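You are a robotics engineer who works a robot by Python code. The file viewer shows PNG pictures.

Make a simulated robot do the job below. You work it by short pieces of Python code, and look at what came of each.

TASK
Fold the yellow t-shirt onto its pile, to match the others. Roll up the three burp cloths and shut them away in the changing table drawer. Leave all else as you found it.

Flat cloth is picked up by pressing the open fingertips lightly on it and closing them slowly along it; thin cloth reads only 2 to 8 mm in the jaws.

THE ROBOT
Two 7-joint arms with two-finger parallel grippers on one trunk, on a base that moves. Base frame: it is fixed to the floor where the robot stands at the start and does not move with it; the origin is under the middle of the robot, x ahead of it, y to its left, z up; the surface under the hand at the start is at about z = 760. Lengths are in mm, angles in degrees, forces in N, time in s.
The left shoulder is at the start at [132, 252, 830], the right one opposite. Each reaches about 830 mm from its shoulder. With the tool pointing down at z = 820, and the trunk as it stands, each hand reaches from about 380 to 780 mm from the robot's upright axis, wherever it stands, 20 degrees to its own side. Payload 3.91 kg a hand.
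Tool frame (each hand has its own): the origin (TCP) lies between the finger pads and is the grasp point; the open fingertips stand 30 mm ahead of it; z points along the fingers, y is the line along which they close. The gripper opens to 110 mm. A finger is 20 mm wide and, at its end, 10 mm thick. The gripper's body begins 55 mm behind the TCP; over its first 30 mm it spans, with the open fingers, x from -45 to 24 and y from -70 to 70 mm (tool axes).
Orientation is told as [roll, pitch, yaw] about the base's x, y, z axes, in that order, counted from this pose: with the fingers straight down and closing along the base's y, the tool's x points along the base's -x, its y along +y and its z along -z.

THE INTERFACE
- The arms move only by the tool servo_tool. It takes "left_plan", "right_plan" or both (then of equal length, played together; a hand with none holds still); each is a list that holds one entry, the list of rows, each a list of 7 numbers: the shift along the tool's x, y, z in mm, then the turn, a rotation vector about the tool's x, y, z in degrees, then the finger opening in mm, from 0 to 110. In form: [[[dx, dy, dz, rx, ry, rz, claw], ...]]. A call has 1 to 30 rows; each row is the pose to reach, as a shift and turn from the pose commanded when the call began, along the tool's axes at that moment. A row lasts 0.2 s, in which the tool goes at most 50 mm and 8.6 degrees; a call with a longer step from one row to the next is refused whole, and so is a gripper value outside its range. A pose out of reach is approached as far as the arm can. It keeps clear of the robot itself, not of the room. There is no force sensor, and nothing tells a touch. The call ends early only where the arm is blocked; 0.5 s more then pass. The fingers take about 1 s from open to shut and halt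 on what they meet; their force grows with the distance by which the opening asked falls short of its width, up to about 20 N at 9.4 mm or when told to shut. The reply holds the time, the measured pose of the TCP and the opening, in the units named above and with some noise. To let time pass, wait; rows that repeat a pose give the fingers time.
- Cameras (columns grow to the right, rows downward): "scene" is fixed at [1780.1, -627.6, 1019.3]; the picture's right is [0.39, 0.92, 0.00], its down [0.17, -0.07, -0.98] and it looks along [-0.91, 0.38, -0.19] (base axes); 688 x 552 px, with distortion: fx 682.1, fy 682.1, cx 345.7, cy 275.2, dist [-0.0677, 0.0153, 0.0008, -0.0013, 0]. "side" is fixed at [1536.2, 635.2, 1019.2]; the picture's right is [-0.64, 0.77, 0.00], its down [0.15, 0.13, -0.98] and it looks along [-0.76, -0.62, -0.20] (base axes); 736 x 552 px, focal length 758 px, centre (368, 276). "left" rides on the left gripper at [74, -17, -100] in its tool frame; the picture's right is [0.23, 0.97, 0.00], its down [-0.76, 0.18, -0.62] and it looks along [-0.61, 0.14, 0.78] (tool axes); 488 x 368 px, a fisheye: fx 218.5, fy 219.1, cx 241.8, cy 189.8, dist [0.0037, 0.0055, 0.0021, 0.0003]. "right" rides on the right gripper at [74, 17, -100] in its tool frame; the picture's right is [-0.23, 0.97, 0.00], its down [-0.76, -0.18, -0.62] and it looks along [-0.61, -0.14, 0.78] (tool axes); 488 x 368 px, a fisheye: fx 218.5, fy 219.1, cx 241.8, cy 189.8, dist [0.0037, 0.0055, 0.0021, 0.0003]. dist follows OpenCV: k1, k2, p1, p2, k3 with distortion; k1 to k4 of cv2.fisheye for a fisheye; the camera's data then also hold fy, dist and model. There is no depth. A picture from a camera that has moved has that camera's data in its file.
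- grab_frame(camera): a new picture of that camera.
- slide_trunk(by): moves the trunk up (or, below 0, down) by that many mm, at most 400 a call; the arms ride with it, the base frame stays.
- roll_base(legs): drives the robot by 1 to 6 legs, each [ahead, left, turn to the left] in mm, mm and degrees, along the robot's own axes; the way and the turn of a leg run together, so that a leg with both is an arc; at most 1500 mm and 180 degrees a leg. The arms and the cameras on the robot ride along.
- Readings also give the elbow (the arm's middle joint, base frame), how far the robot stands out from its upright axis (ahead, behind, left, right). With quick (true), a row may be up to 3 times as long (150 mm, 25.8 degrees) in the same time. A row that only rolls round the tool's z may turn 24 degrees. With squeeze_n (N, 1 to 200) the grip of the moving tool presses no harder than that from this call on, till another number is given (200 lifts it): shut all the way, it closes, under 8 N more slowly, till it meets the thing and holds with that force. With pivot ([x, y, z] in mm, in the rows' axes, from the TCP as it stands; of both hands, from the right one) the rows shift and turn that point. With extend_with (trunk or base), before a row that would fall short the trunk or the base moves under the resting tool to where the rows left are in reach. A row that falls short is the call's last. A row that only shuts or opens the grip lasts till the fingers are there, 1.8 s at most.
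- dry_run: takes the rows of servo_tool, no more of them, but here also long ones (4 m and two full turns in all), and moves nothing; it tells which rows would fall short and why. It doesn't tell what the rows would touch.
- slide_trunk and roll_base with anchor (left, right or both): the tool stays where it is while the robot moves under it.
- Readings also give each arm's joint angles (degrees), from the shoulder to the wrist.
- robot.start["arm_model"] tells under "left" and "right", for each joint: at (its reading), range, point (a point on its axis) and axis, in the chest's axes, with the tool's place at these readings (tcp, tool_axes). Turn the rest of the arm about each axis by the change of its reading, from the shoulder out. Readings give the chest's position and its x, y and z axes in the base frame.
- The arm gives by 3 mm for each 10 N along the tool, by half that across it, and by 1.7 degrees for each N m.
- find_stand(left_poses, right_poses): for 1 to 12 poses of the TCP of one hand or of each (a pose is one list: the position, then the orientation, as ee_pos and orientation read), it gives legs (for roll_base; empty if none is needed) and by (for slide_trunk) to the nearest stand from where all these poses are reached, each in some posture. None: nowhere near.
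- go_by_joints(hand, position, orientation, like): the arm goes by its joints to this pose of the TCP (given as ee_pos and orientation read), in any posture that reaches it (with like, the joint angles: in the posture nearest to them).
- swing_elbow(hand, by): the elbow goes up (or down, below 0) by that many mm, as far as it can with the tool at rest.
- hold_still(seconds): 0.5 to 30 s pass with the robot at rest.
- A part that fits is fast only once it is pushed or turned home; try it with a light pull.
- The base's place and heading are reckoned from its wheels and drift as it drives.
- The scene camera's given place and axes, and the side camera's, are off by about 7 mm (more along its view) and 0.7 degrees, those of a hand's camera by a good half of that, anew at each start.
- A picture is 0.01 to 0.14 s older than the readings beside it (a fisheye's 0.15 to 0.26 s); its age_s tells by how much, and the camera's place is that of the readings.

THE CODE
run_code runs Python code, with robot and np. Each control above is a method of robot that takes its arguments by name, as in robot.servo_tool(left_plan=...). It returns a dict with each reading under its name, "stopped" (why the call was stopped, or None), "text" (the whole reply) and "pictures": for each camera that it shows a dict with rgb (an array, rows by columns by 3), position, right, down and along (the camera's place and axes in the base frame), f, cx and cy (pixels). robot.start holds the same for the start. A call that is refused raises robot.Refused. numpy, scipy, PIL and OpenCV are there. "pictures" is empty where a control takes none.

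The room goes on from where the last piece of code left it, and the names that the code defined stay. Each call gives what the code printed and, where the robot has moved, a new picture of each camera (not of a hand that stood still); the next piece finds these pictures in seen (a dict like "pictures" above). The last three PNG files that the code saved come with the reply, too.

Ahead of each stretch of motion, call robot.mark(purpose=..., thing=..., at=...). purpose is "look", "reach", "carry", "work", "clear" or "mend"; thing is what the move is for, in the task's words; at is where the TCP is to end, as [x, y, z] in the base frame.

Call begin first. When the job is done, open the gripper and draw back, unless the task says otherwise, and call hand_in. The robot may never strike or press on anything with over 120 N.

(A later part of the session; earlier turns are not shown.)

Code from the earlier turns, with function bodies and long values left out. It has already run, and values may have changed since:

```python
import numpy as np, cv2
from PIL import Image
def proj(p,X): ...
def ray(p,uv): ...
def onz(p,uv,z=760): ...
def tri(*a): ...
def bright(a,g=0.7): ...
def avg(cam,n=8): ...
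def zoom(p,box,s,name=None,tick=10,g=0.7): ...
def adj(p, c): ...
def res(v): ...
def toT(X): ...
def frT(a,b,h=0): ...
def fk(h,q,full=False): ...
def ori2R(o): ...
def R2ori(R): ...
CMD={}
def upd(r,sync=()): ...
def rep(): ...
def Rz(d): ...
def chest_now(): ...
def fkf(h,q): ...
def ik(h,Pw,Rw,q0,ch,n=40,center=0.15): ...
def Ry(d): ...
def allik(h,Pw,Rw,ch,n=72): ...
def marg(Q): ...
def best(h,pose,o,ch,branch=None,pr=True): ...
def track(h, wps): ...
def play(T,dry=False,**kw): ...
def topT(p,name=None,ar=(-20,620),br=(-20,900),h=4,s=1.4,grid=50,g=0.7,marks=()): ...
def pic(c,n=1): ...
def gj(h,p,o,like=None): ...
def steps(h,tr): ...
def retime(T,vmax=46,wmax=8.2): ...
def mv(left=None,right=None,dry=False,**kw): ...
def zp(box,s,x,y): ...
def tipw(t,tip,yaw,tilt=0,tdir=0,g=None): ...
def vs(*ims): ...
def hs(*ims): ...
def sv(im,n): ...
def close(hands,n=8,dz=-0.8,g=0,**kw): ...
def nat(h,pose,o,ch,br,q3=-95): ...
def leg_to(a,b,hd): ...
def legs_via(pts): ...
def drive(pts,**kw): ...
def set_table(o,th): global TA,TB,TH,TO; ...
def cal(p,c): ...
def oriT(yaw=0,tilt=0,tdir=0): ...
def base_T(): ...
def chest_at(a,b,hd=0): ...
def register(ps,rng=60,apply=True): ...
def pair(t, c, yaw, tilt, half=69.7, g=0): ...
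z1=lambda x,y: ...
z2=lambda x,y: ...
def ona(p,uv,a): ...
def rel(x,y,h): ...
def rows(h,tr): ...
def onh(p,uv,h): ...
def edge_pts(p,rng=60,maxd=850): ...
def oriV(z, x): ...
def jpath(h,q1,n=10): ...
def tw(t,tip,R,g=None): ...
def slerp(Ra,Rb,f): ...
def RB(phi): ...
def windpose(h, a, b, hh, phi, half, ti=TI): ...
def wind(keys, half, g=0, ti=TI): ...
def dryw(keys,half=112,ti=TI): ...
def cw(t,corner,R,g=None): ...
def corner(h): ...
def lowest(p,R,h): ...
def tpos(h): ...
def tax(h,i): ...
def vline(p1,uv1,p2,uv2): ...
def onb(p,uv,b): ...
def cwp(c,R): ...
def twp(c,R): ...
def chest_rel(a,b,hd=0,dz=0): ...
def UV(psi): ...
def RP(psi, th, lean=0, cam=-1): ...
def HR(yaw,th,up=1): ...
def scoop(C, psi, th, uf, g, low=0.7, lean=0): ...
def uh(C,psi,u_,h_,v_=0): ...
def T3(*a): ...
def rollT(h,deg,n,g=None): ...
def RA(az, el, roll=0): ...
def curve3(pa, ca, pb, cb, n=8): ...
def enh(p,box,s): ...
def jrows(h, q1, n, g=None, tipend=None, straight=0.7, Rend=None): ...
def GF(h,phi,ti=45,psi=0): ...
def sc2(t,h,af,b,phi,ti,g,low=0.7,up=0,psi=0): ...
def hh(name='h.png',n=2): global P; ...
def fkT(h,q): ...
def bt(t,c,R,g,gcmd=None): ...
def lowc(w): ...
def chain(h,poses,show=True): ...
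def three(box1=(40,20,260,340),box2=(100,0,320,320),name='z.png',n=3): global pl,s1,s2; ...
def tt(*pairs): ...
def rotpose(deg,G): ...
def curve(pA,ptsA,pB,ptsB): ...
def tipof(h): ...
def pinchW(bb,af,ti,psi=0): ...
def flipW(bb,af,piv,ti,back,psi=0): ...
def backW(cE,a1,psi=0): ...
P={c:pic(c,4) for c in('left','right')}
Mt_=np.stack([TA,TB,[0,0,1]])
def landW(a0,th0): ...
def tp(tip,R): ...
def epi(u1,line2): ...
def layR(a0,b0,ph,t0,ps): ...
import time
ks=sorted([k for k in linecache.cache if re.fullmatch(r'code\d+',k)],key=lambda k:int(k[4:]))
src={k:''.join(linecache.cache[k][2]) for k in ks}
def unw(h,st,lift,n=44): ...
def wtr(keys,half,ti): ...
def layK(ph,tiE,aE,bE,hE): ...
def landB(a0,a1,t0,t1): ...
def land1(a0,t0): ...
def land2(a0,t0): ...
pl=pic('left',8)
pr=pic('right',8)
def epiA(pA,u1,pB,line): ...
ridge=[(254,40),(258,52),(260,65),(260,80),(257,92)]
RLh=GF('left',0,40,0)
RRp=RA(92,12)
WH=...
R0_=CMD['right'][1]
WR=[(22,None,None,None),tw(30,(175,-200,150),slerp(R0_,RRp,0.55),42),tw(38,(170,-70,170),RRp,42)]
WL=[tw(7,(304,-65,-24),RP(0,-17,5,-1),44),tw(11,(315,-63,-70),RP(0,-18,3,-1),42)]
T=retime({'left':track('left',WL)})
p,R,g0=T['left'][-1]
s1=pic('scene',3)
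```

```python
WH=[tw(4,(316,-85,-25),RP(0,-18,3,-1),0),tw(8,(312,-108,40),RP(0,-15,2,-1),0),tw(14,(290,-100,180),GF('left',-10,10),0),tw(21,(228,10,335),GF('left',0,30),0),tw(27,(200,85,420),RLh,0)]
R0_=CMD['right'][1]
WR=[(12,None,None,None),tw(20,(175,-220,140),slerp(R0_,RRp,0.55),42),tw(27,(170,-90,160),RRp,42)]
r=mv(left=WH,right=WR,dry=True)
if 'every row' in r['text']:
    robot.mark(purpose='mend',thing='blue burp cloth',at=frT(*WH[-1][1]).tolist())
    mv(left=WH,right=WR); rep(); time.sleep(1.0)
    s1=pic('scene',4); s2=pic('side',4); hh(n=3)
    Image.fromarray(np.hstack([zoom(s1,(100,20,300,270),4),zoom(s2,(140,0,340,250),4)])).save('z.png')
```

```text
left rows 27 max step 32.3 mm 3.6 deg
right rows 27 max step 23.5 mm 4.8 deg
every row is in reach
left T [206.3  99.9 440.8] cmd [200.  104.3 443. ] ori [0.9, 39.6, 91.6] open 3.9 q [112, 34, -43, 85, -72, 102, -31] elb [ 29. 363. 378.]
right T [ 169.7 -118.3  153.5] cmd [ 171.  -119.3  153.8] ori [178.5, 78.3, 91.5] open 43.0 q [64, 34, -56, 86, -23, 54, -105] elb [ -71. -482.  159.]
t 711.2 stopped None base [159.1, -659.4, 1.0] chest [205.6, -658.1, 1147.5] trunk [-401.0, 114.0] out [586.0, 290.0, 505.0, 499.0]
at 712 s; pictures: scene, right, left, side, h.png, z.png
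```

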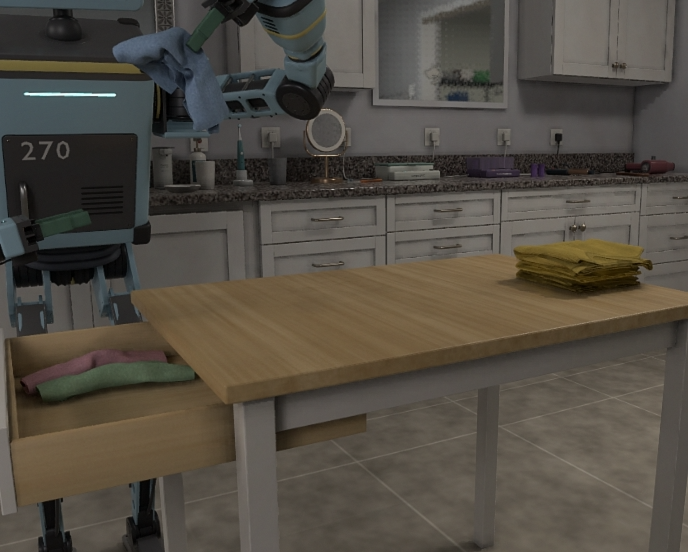

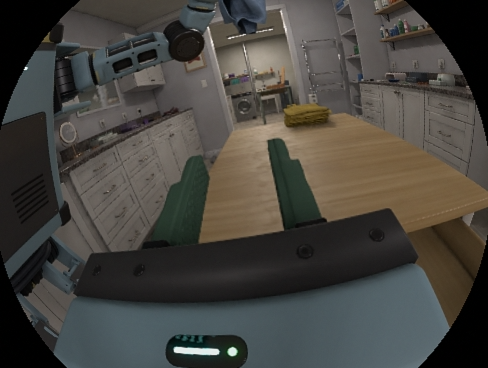

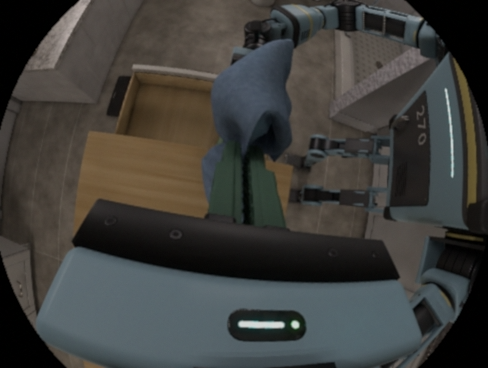

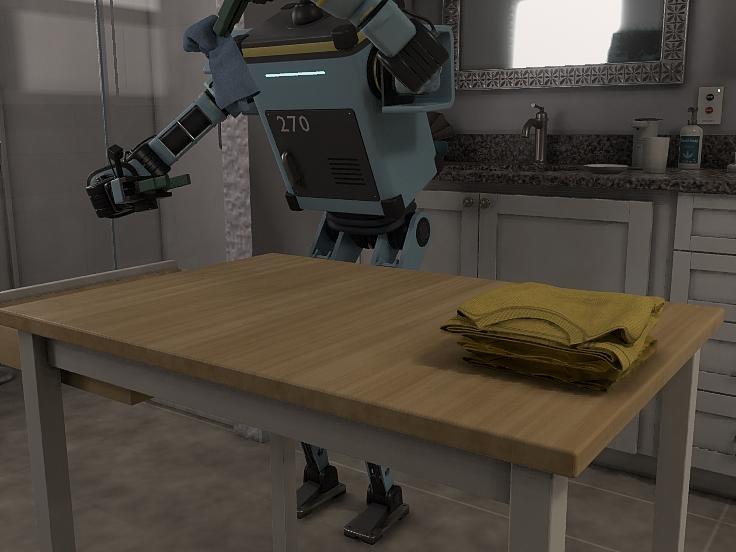

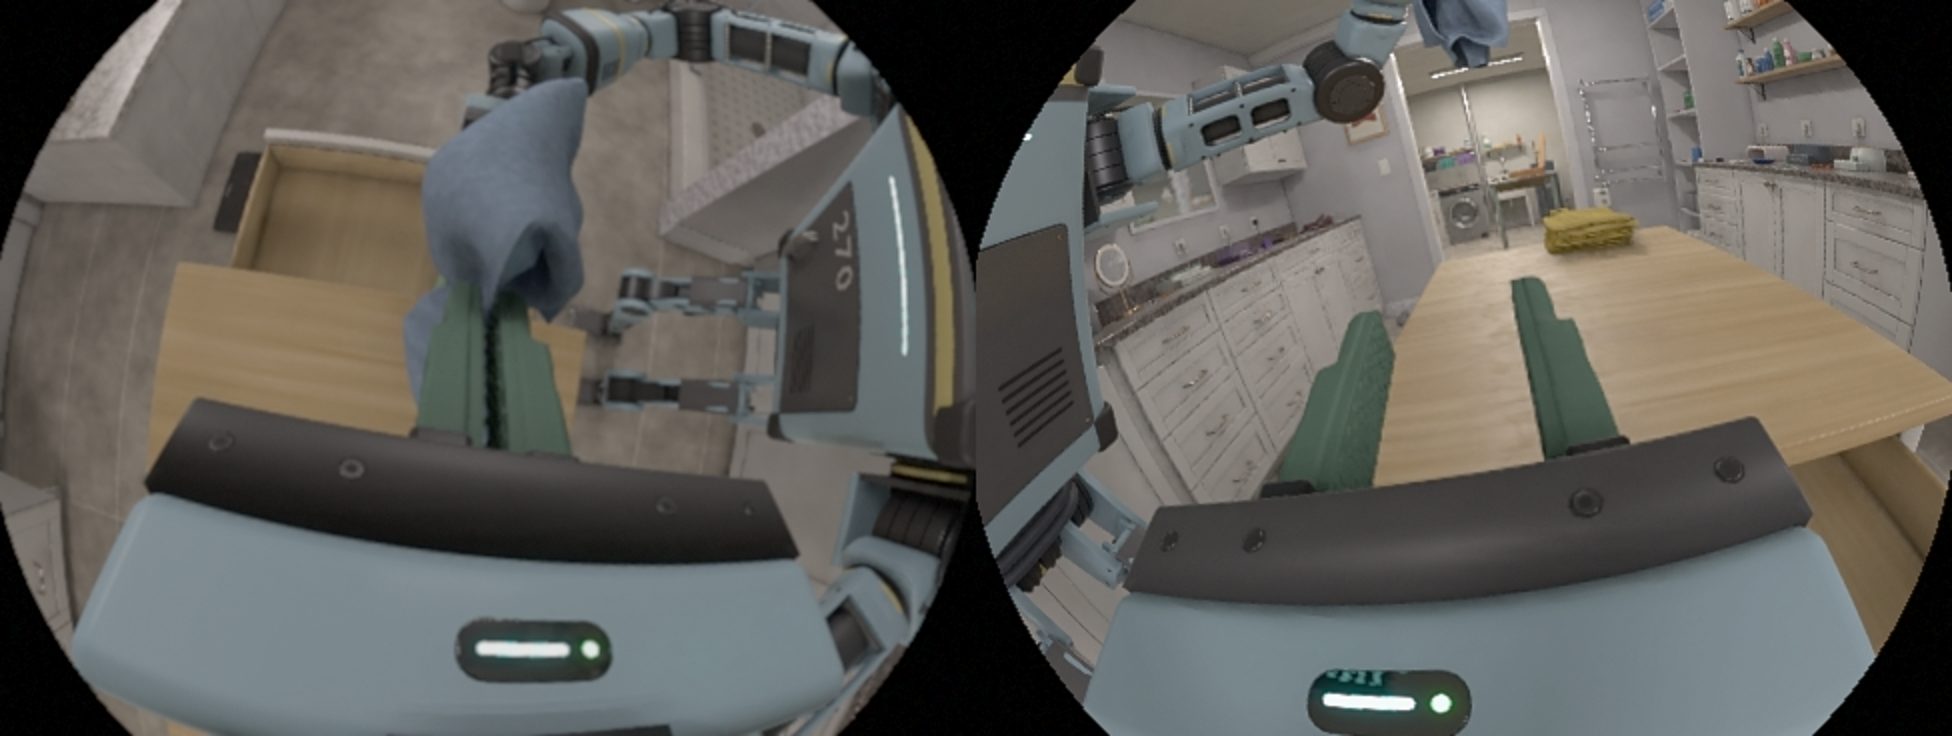

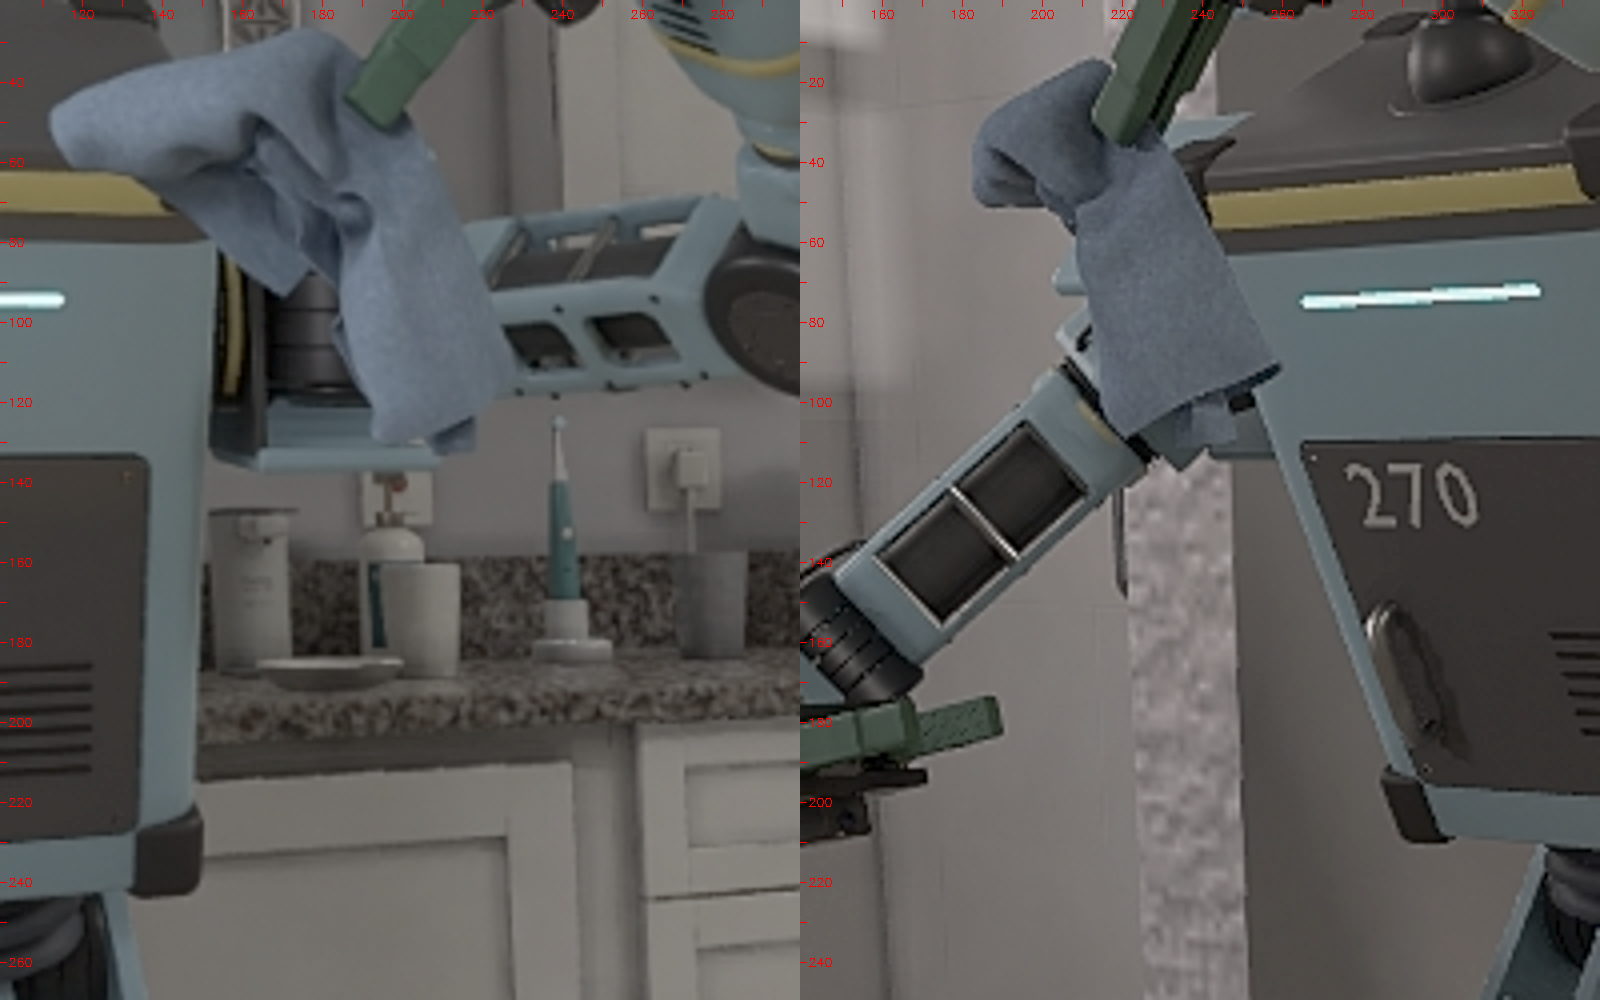

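```python
s1=pic('scene',10); s2=pic('side',10); pr=pic('right',8); pl=pic('left',8)
a=zoom(s1,(105,20,235,140),8); b=zoom(s2,(170,0,280,120),8)
Image.fromarray(np.hstack([a,b])).save('z.png')
Image.fromarray(np.hstack([zoom(pr,(190,0,290,60),10),zoom(pl,(190,100,310,175),8)])).save('y.png')
```

```text
at 712 s; pictures: z.png, y.png
```

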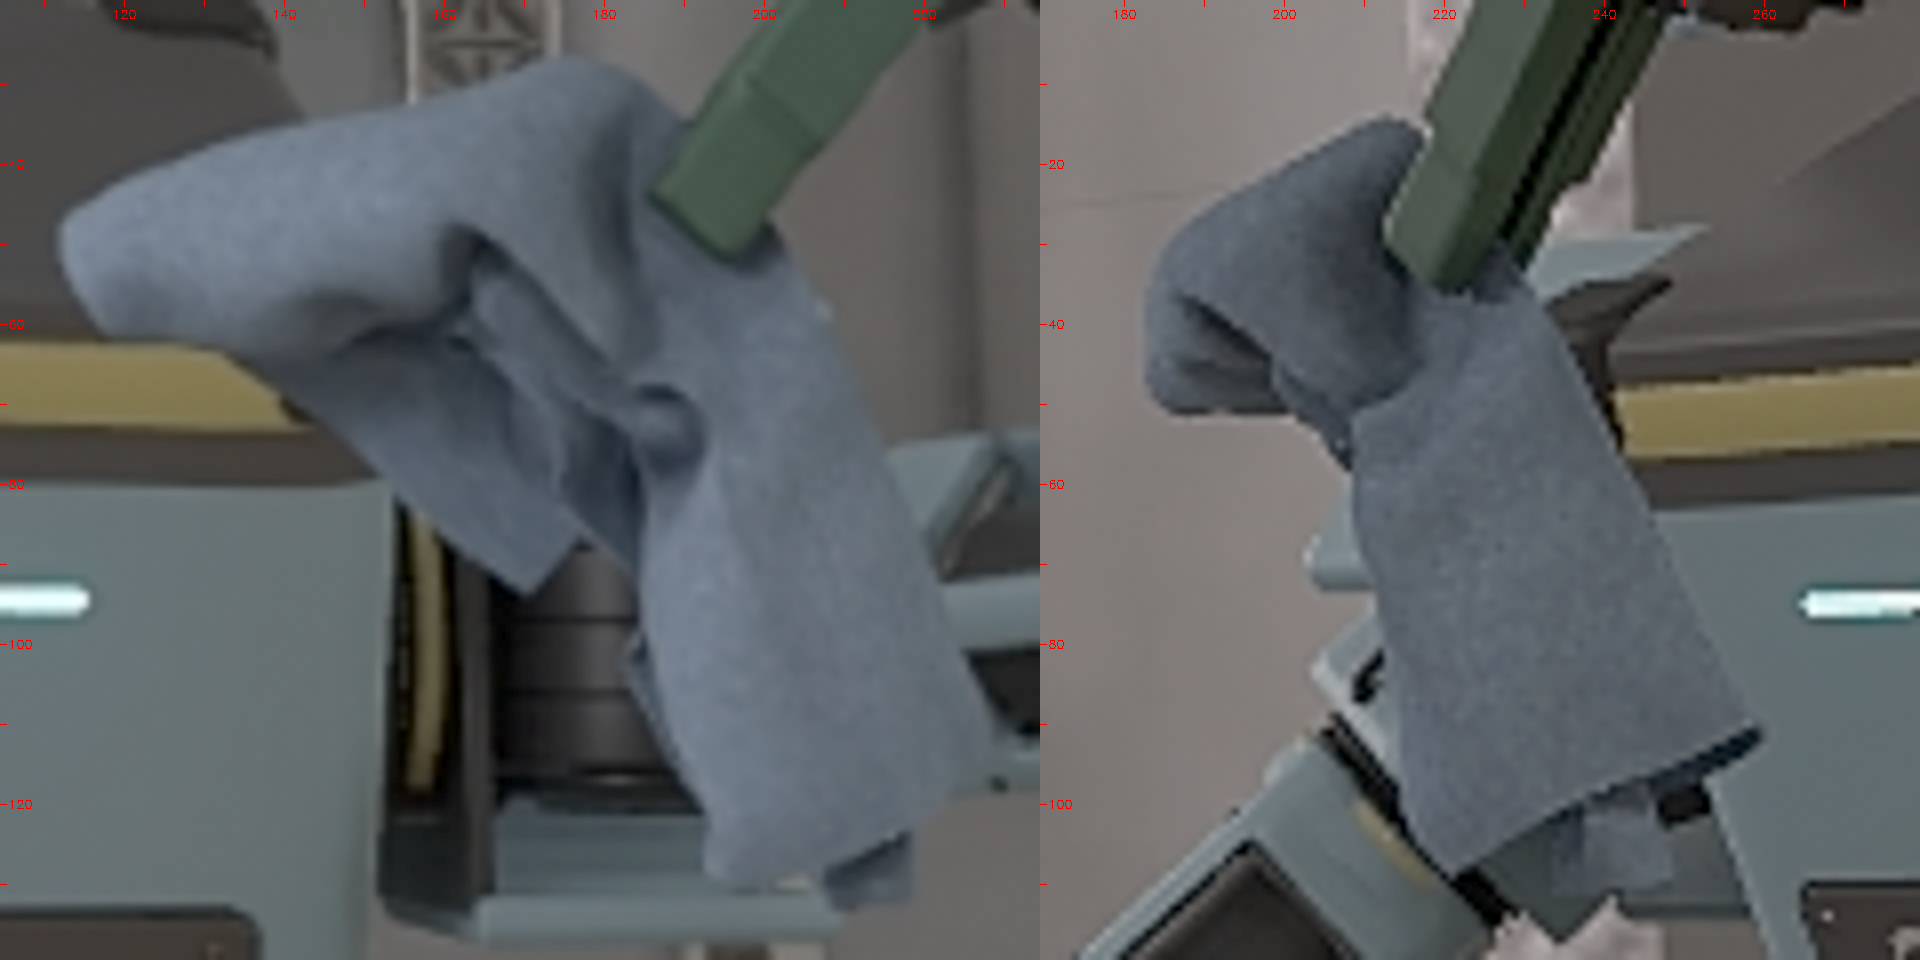

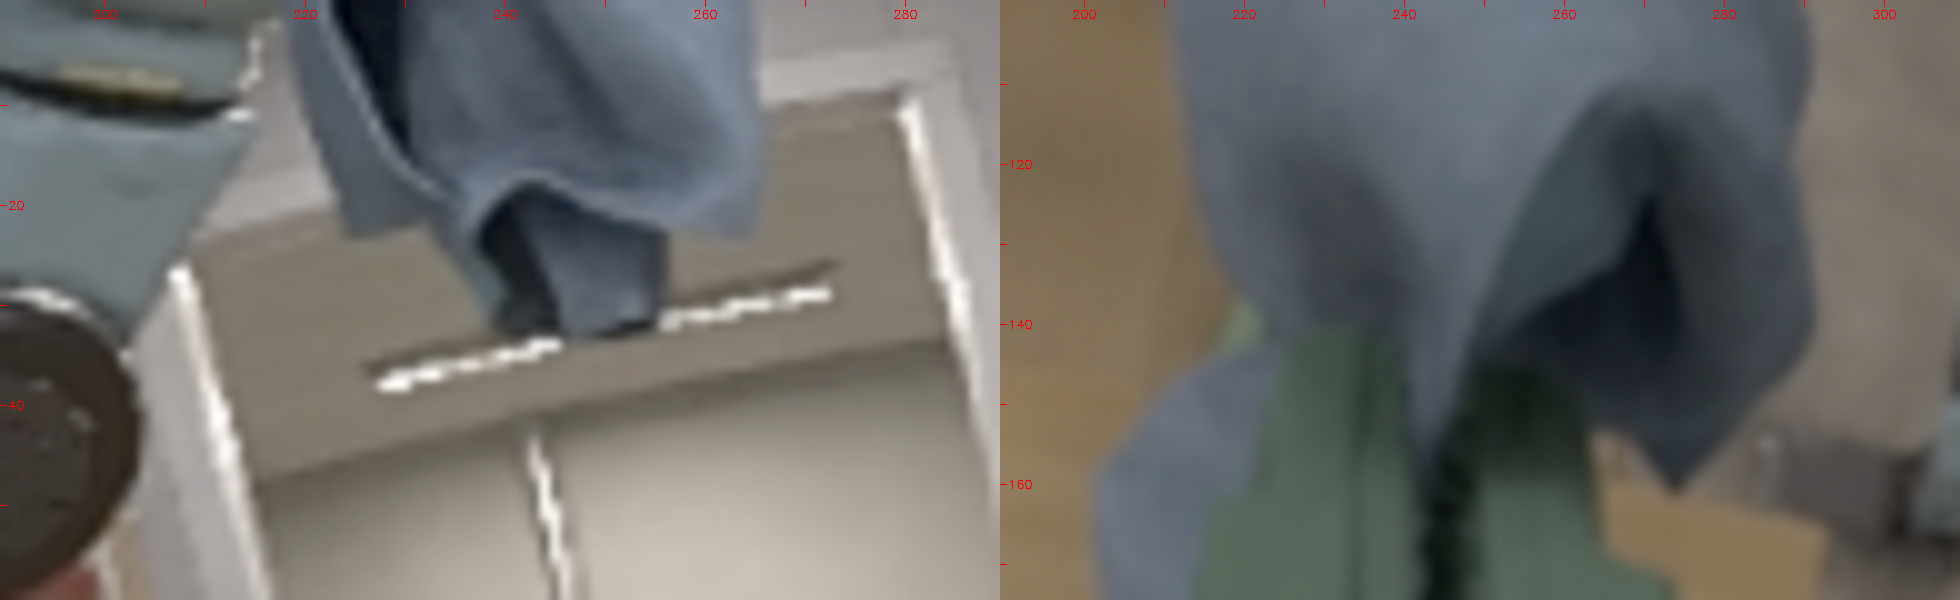

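```python
print('corner',tt((s1,(170.5,93.5)),(pl,(274,161))),tt((s1,(170.5,93.5)),(pr,(225,23))))
c=tt((s1,(170.5,93.5)),(pl,(274,161)))[0]; print(proj(pr,frT(*c)),proj(s2,frT(*c)))
side=[(274,161),(283,149),(291,139),(291,130),(288,118),(291,105),(290,90)]
for u in((163,88),(155,81),(147,74),(140,68)): print('side edge',epiA(s1,u,pl,side))
for u in((174,90),(177,87)): print('free edge',epiA(s1,u,pl,[(274,161),(268,153),(262,151),(255,148)]))
print('core',tt((s1,(213,131)),(s2,(241,108))),'right end',tt((s1,(112,50)),(pl,(292,41))))
```

```text
corner (array([159.2,  62.9, 350.6]), [3.0, 3.0]) (array([165.5,  66.2, 326. ]), [25.9, 25.9])
[211.   -9.3] [232.4  74. ]
side edge ((array([152.8,  49.5, 360.4]), [0.0, 0.0]), array([286., 146.]))
side edge ((array([152.8,  37.2, 371.3]), [0.1, 0.1]), array([291., 132.]))
side edge ((array([160.6,  23.2, 381.3]), [0.0, 0.0]), array([289., 114.]))
side edge ((array([163.4,  12.2, 390. ]), [0.1, 0.1]), array([291., 100.]))
free edge ((array([164.1,  64.8, 356.5]), [0.0, 0.0]), array([272., 158.]))
free edge ((array([163.5,  69. , 361.7]), [1.1, 1.1]), array([274., 161.]))
core (array([196.4, 117.8, 289.4]), [0.3, 0.3]) right end (array([176.6, -33.2, 416. ]), [2.1, 2.1])
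at 712 s; pictures: none, as the robot has not moved
```

```python
RBt=GF('right',180,48); zB=Mt_@RBt[:,2]; print(zB,Mt_@RBt[:,0]); tipB=np.array([158,67,370.])
ch=chest_now(); q1=nat('right',twp(tuple(tipB-62*zB),RBt),RBt,ch,'+',-60); print(q1)
TRr=jrows('right',q1[0],24,g=28,tipend=tuple(tipB-62*zB),straight=0.8,Rend=RBt)
print([(toT(p).round().astype(int).tolist(),int(lowest(p,R,'right')[0][2])) for p,R,g in TRr[::3]])
T=retime({'right':TRr}); r=play(dict(T),dry=True)
if 'every row' in r['text'] and min(lowest(p,R,'right')[0][2] for p,R,g in TRr)>40:
    robot.mark(purpose='mend',thing='blue burp cloth',at=frT(*twp(tuple(tipB),RBt)).tolist())
    play(T); rep(); s1=pic('scene',4); s2=pic('side',4); hh(n=4); pr=P['right']; pl=P['left']
    Image.fromarray(np.hstack([zoom(s1,(105,20,235,160),7),zoom(pr,(170,50,310,190),7)])).save('z.png')
```

```text
[-0.   0.7  0.7] [ 0.   0.7 -0.7]
([70, 17, -59, 90, 9, 43, 52], 39)
[([171, -116, 158], 93), ([170, -104, 173], 101), ([169, -90, 191], 99), ([167, -72, 214], 110), ([165, -53, 239], 131), ([163, -35, 263], 132), ([161, -20, 283], 137), ([159, -8, 299], 152)]
right rows 26 max step 8.7 mm 8.0 deg
every row is in reach
left T [206.5  99.2 441.1] cmd [200.  104.3 443. ] ori [1.0, 39.6, 91.4] open 3.9 q [112, 34, -43, 85, -72, 102, -31] elb [ 29. 359. 378.]
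right T [156.1   0.9 308.6] cmd [158.   -1.4 308.4] ori [-179.7, -48.0, -88.9] open 28.4 q [85, 22, -82, 91, 39, 50, 30] elb [  16. -416.  212.]
t 717.8 stopped None base [159.2, -659.4, 1.0] chest [204.6, -658.4, 1146.7] trunk [-401.0, 114.0] out [586.0, 291.0, 504.0, 417.0]
at 718 s; pictures: scene, right, side, h.png, z.png
```

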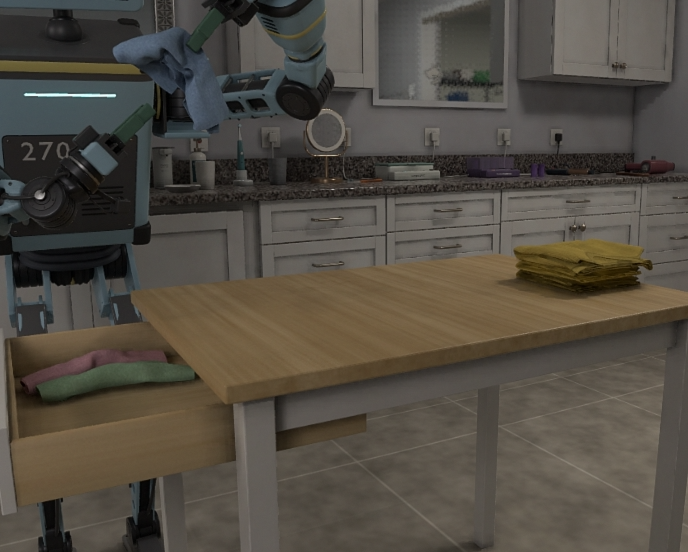

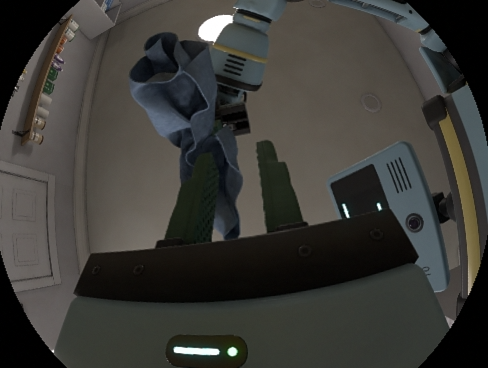

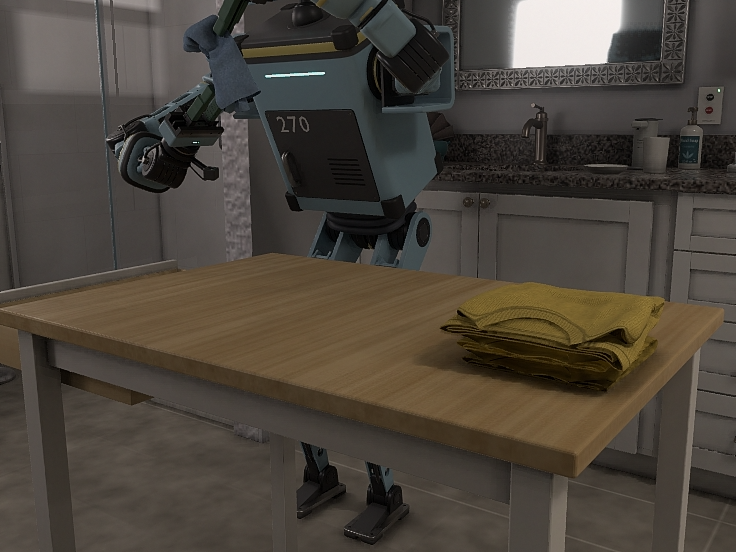

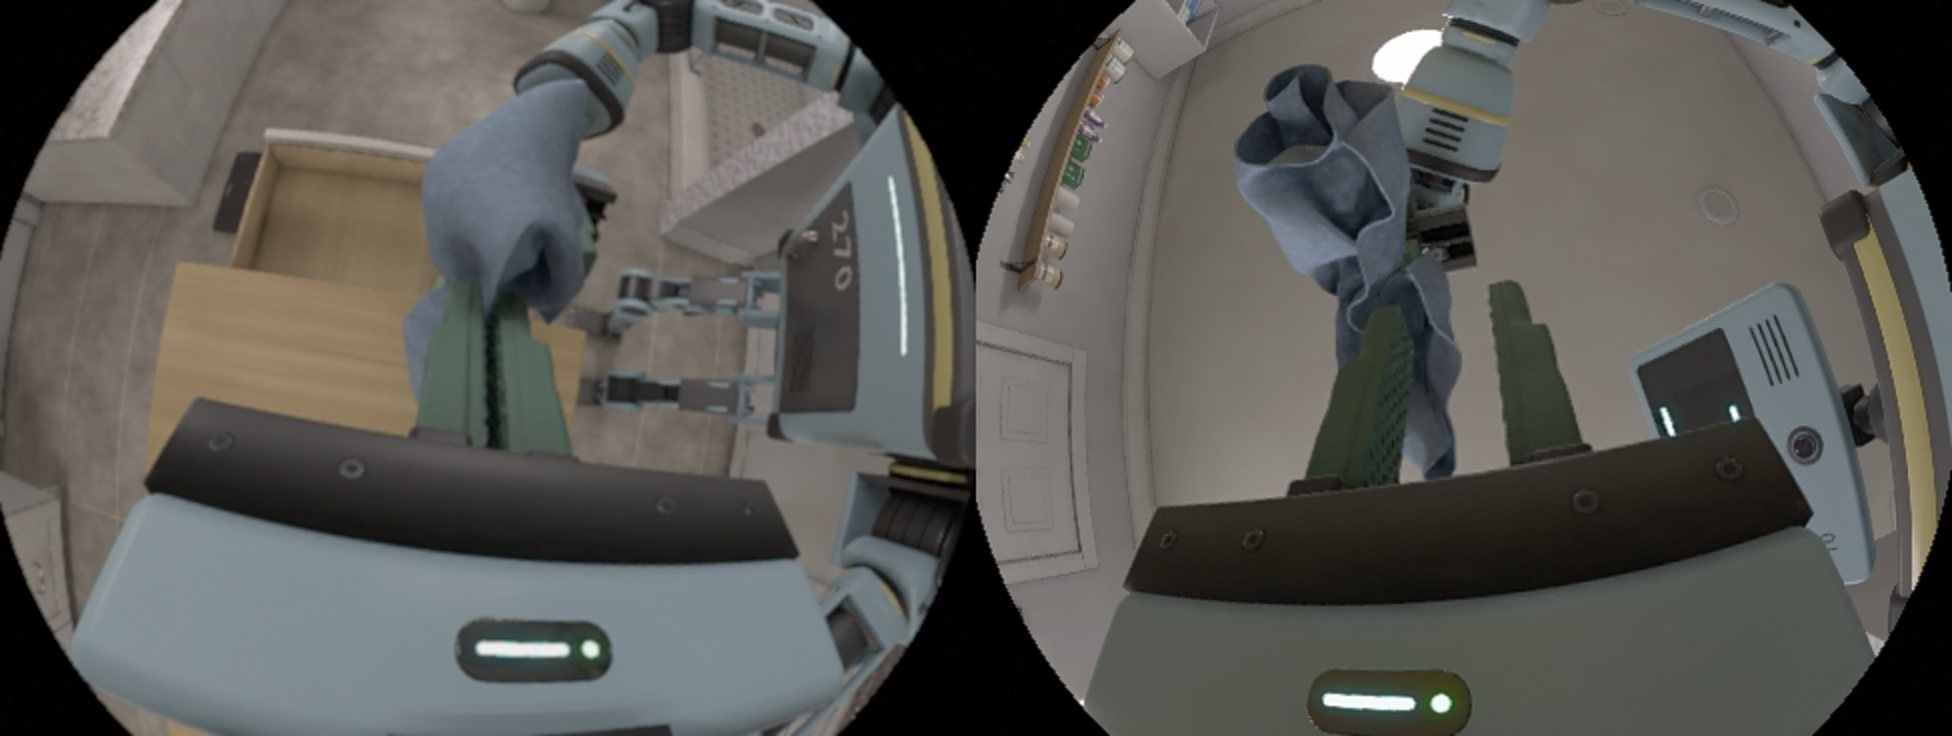

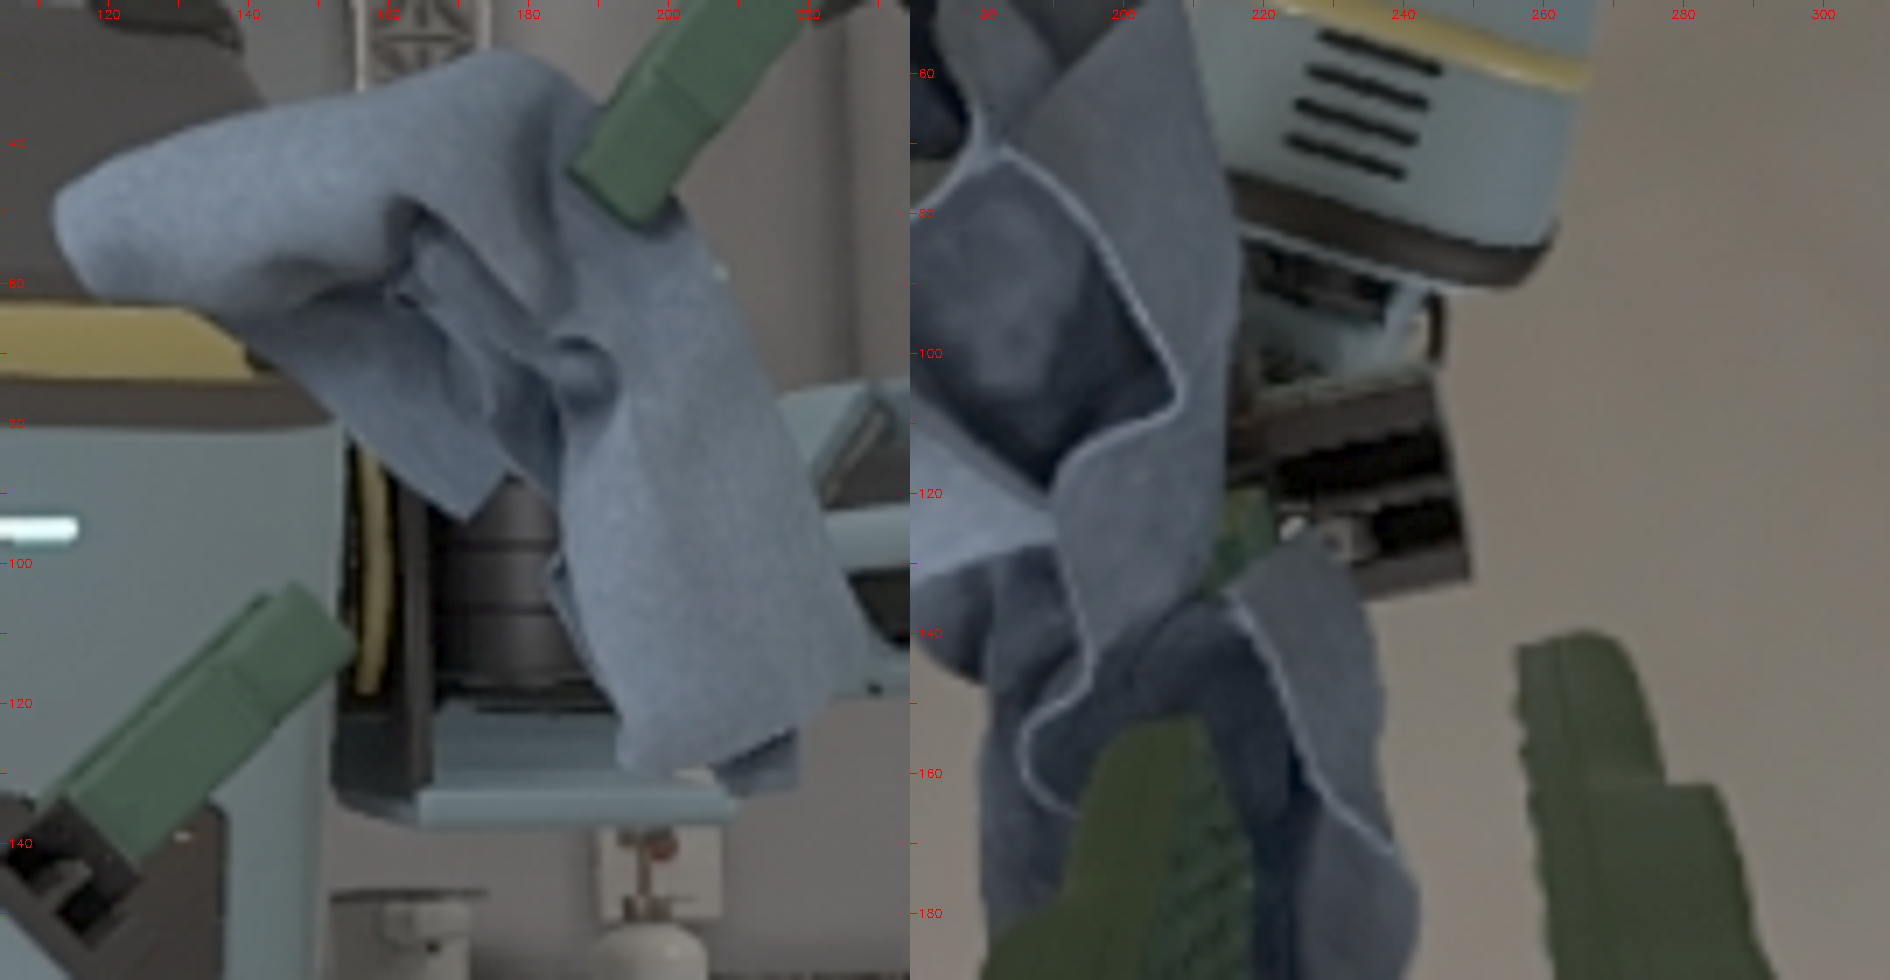

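```python
print(proj(pr,frT(160,62,351)))
for u in((214,134),(226,125)): print(u,tt((s1,(171,93.5)),(pr,u)),tt((pl,(274,161)),(pr,u)))
se=[(214,134),(220,143),(224,153),(229,164),(238,171),(242,180),(240,195),(235,210)]
for u in((167,91),(163,88),(155,81),(147,74)): print('side edge',epiA(s1,u,pr,se))
for u in((174,90),(177,87)): print('free edge',epiA(s1,u,pr,[(214,134),(220,129),(226,125),(232,130),(236,145)]))
print('left flap corner?',tt((s1,(183.5,101)),(pr,(207,106))),tt((s1,(183.5,101)),(pr,(191,116))))
pr=pic('right',8); zoom(pr,(120,20,280,250),5,'z.png',g=0.55)
```

```text
[233.1 124.2]
(214, 134) (array([177.3,  56.4, 349.8]), [0.0, 0.0]) (array([180.1,  75.9, 393.8]), [7.5, 7.5])
(226, 125) (array([165.6,  60.5, 350. ]), [1.5, 1.5]) (array([166.6,  69.7, 366.2]), [2.2, 2.2])
side edge ((array([174.9,  50.7, 353.8]), [0.0, 0.0]), array([219., 141.]))
side edge ((array([173.6,  44.8, 358.5]), [0.0, 0.0]), array([222., 149.]))
side edge ((array([171.4,  33.2, 369.5]), [0.1, 0.1]), array([229., 164.]))
side edge ((array([164.7,  22.5, 380.8]), [0.1, 0.1]), array([241., 177.]))
free edge ((array([173.3,  62.5, 355.7]), [0.0, 0.0]), array([219., 129.]))
free edge ((array([168.6,  68.4, 361.2]), [0.4, 0.4]), array([225., 125.]))
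left flap corner? (array([177.2,  76.8, 337.7]), [0.7, 0.7]) (array([192.1,  72.2, 337.2]), [0.3, 0.3])
at 718 s; pictures: z.png
```

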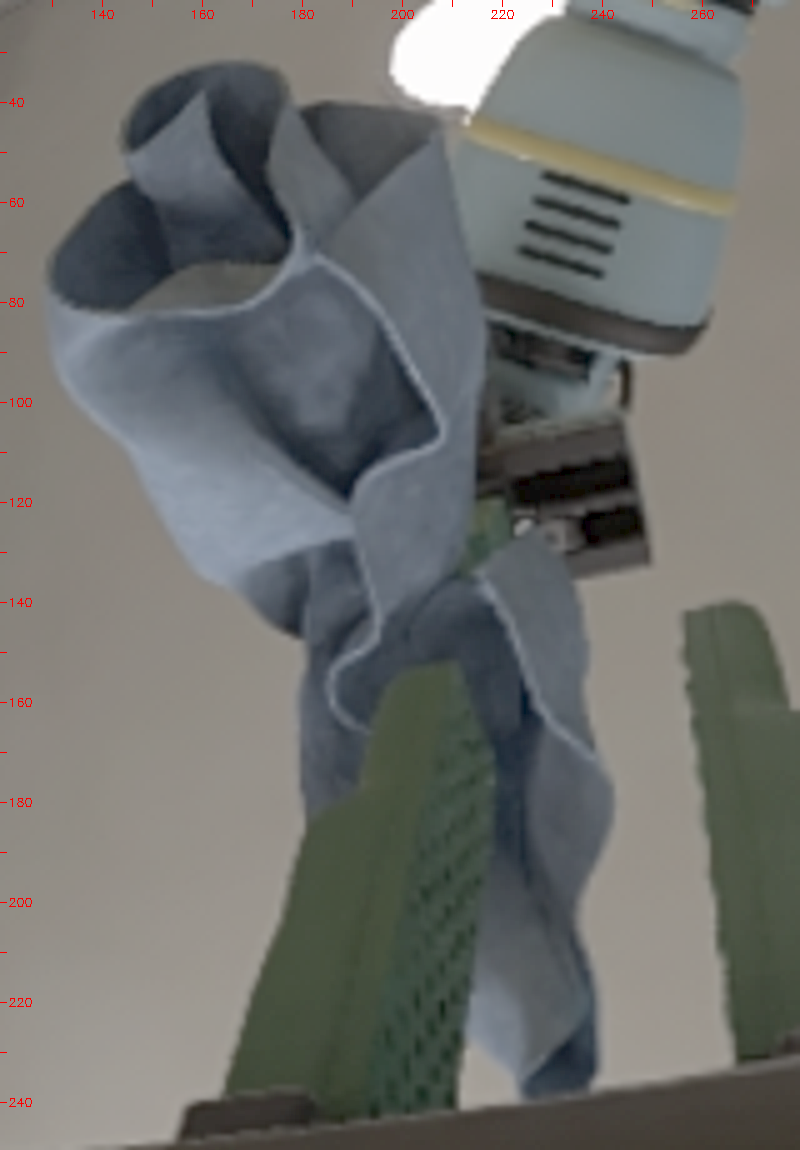

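```python
tipB=np.array([170,60.5,368.])
W=[tw(3,tuple(tipB-34*zB),RBt,34),tw(7,tuple(tipB),RBt,33),tw(8,tuple(tipB),RBt,0)]
mv(right=W,squeeze_n=200); rep(); s1=pic('scene',4); s2=pic('side',4); hh(n=4); pr=P['right']; pl=P['left']
Image.fromarray(np.hstack([zoom(s1,(105,20,235,160),7),zoom(pr,(170,70,310,210),7)])).save('z.png')
```

```text
left T [206.5  99.2 441.1] cmd [200.  104.3 443. ] ori [1.0, 39.6, 91.4] open 3.9 q [112, 34, -43, 85, -72, 102, -31] elb [ 28. 357. 378.]
right T [167.5  40.8 347.5] cmd [170.   38.2 347.9] ori [-179.5, -47.9, -89.1] open 1.8 q [90, 16, -80, 87, 42, 46, 30] elb [  34. -378.  232.]
t 720.3 stopped None base [159.2, -659.4, 1.0] chest [204.7, -658.4, 1146.4] trunk [-401.0, 114.0] out [586.0, 291.0, 504.0, 381.0]
at 720 s; pictures: scene, right, side, h.png, z.png
```

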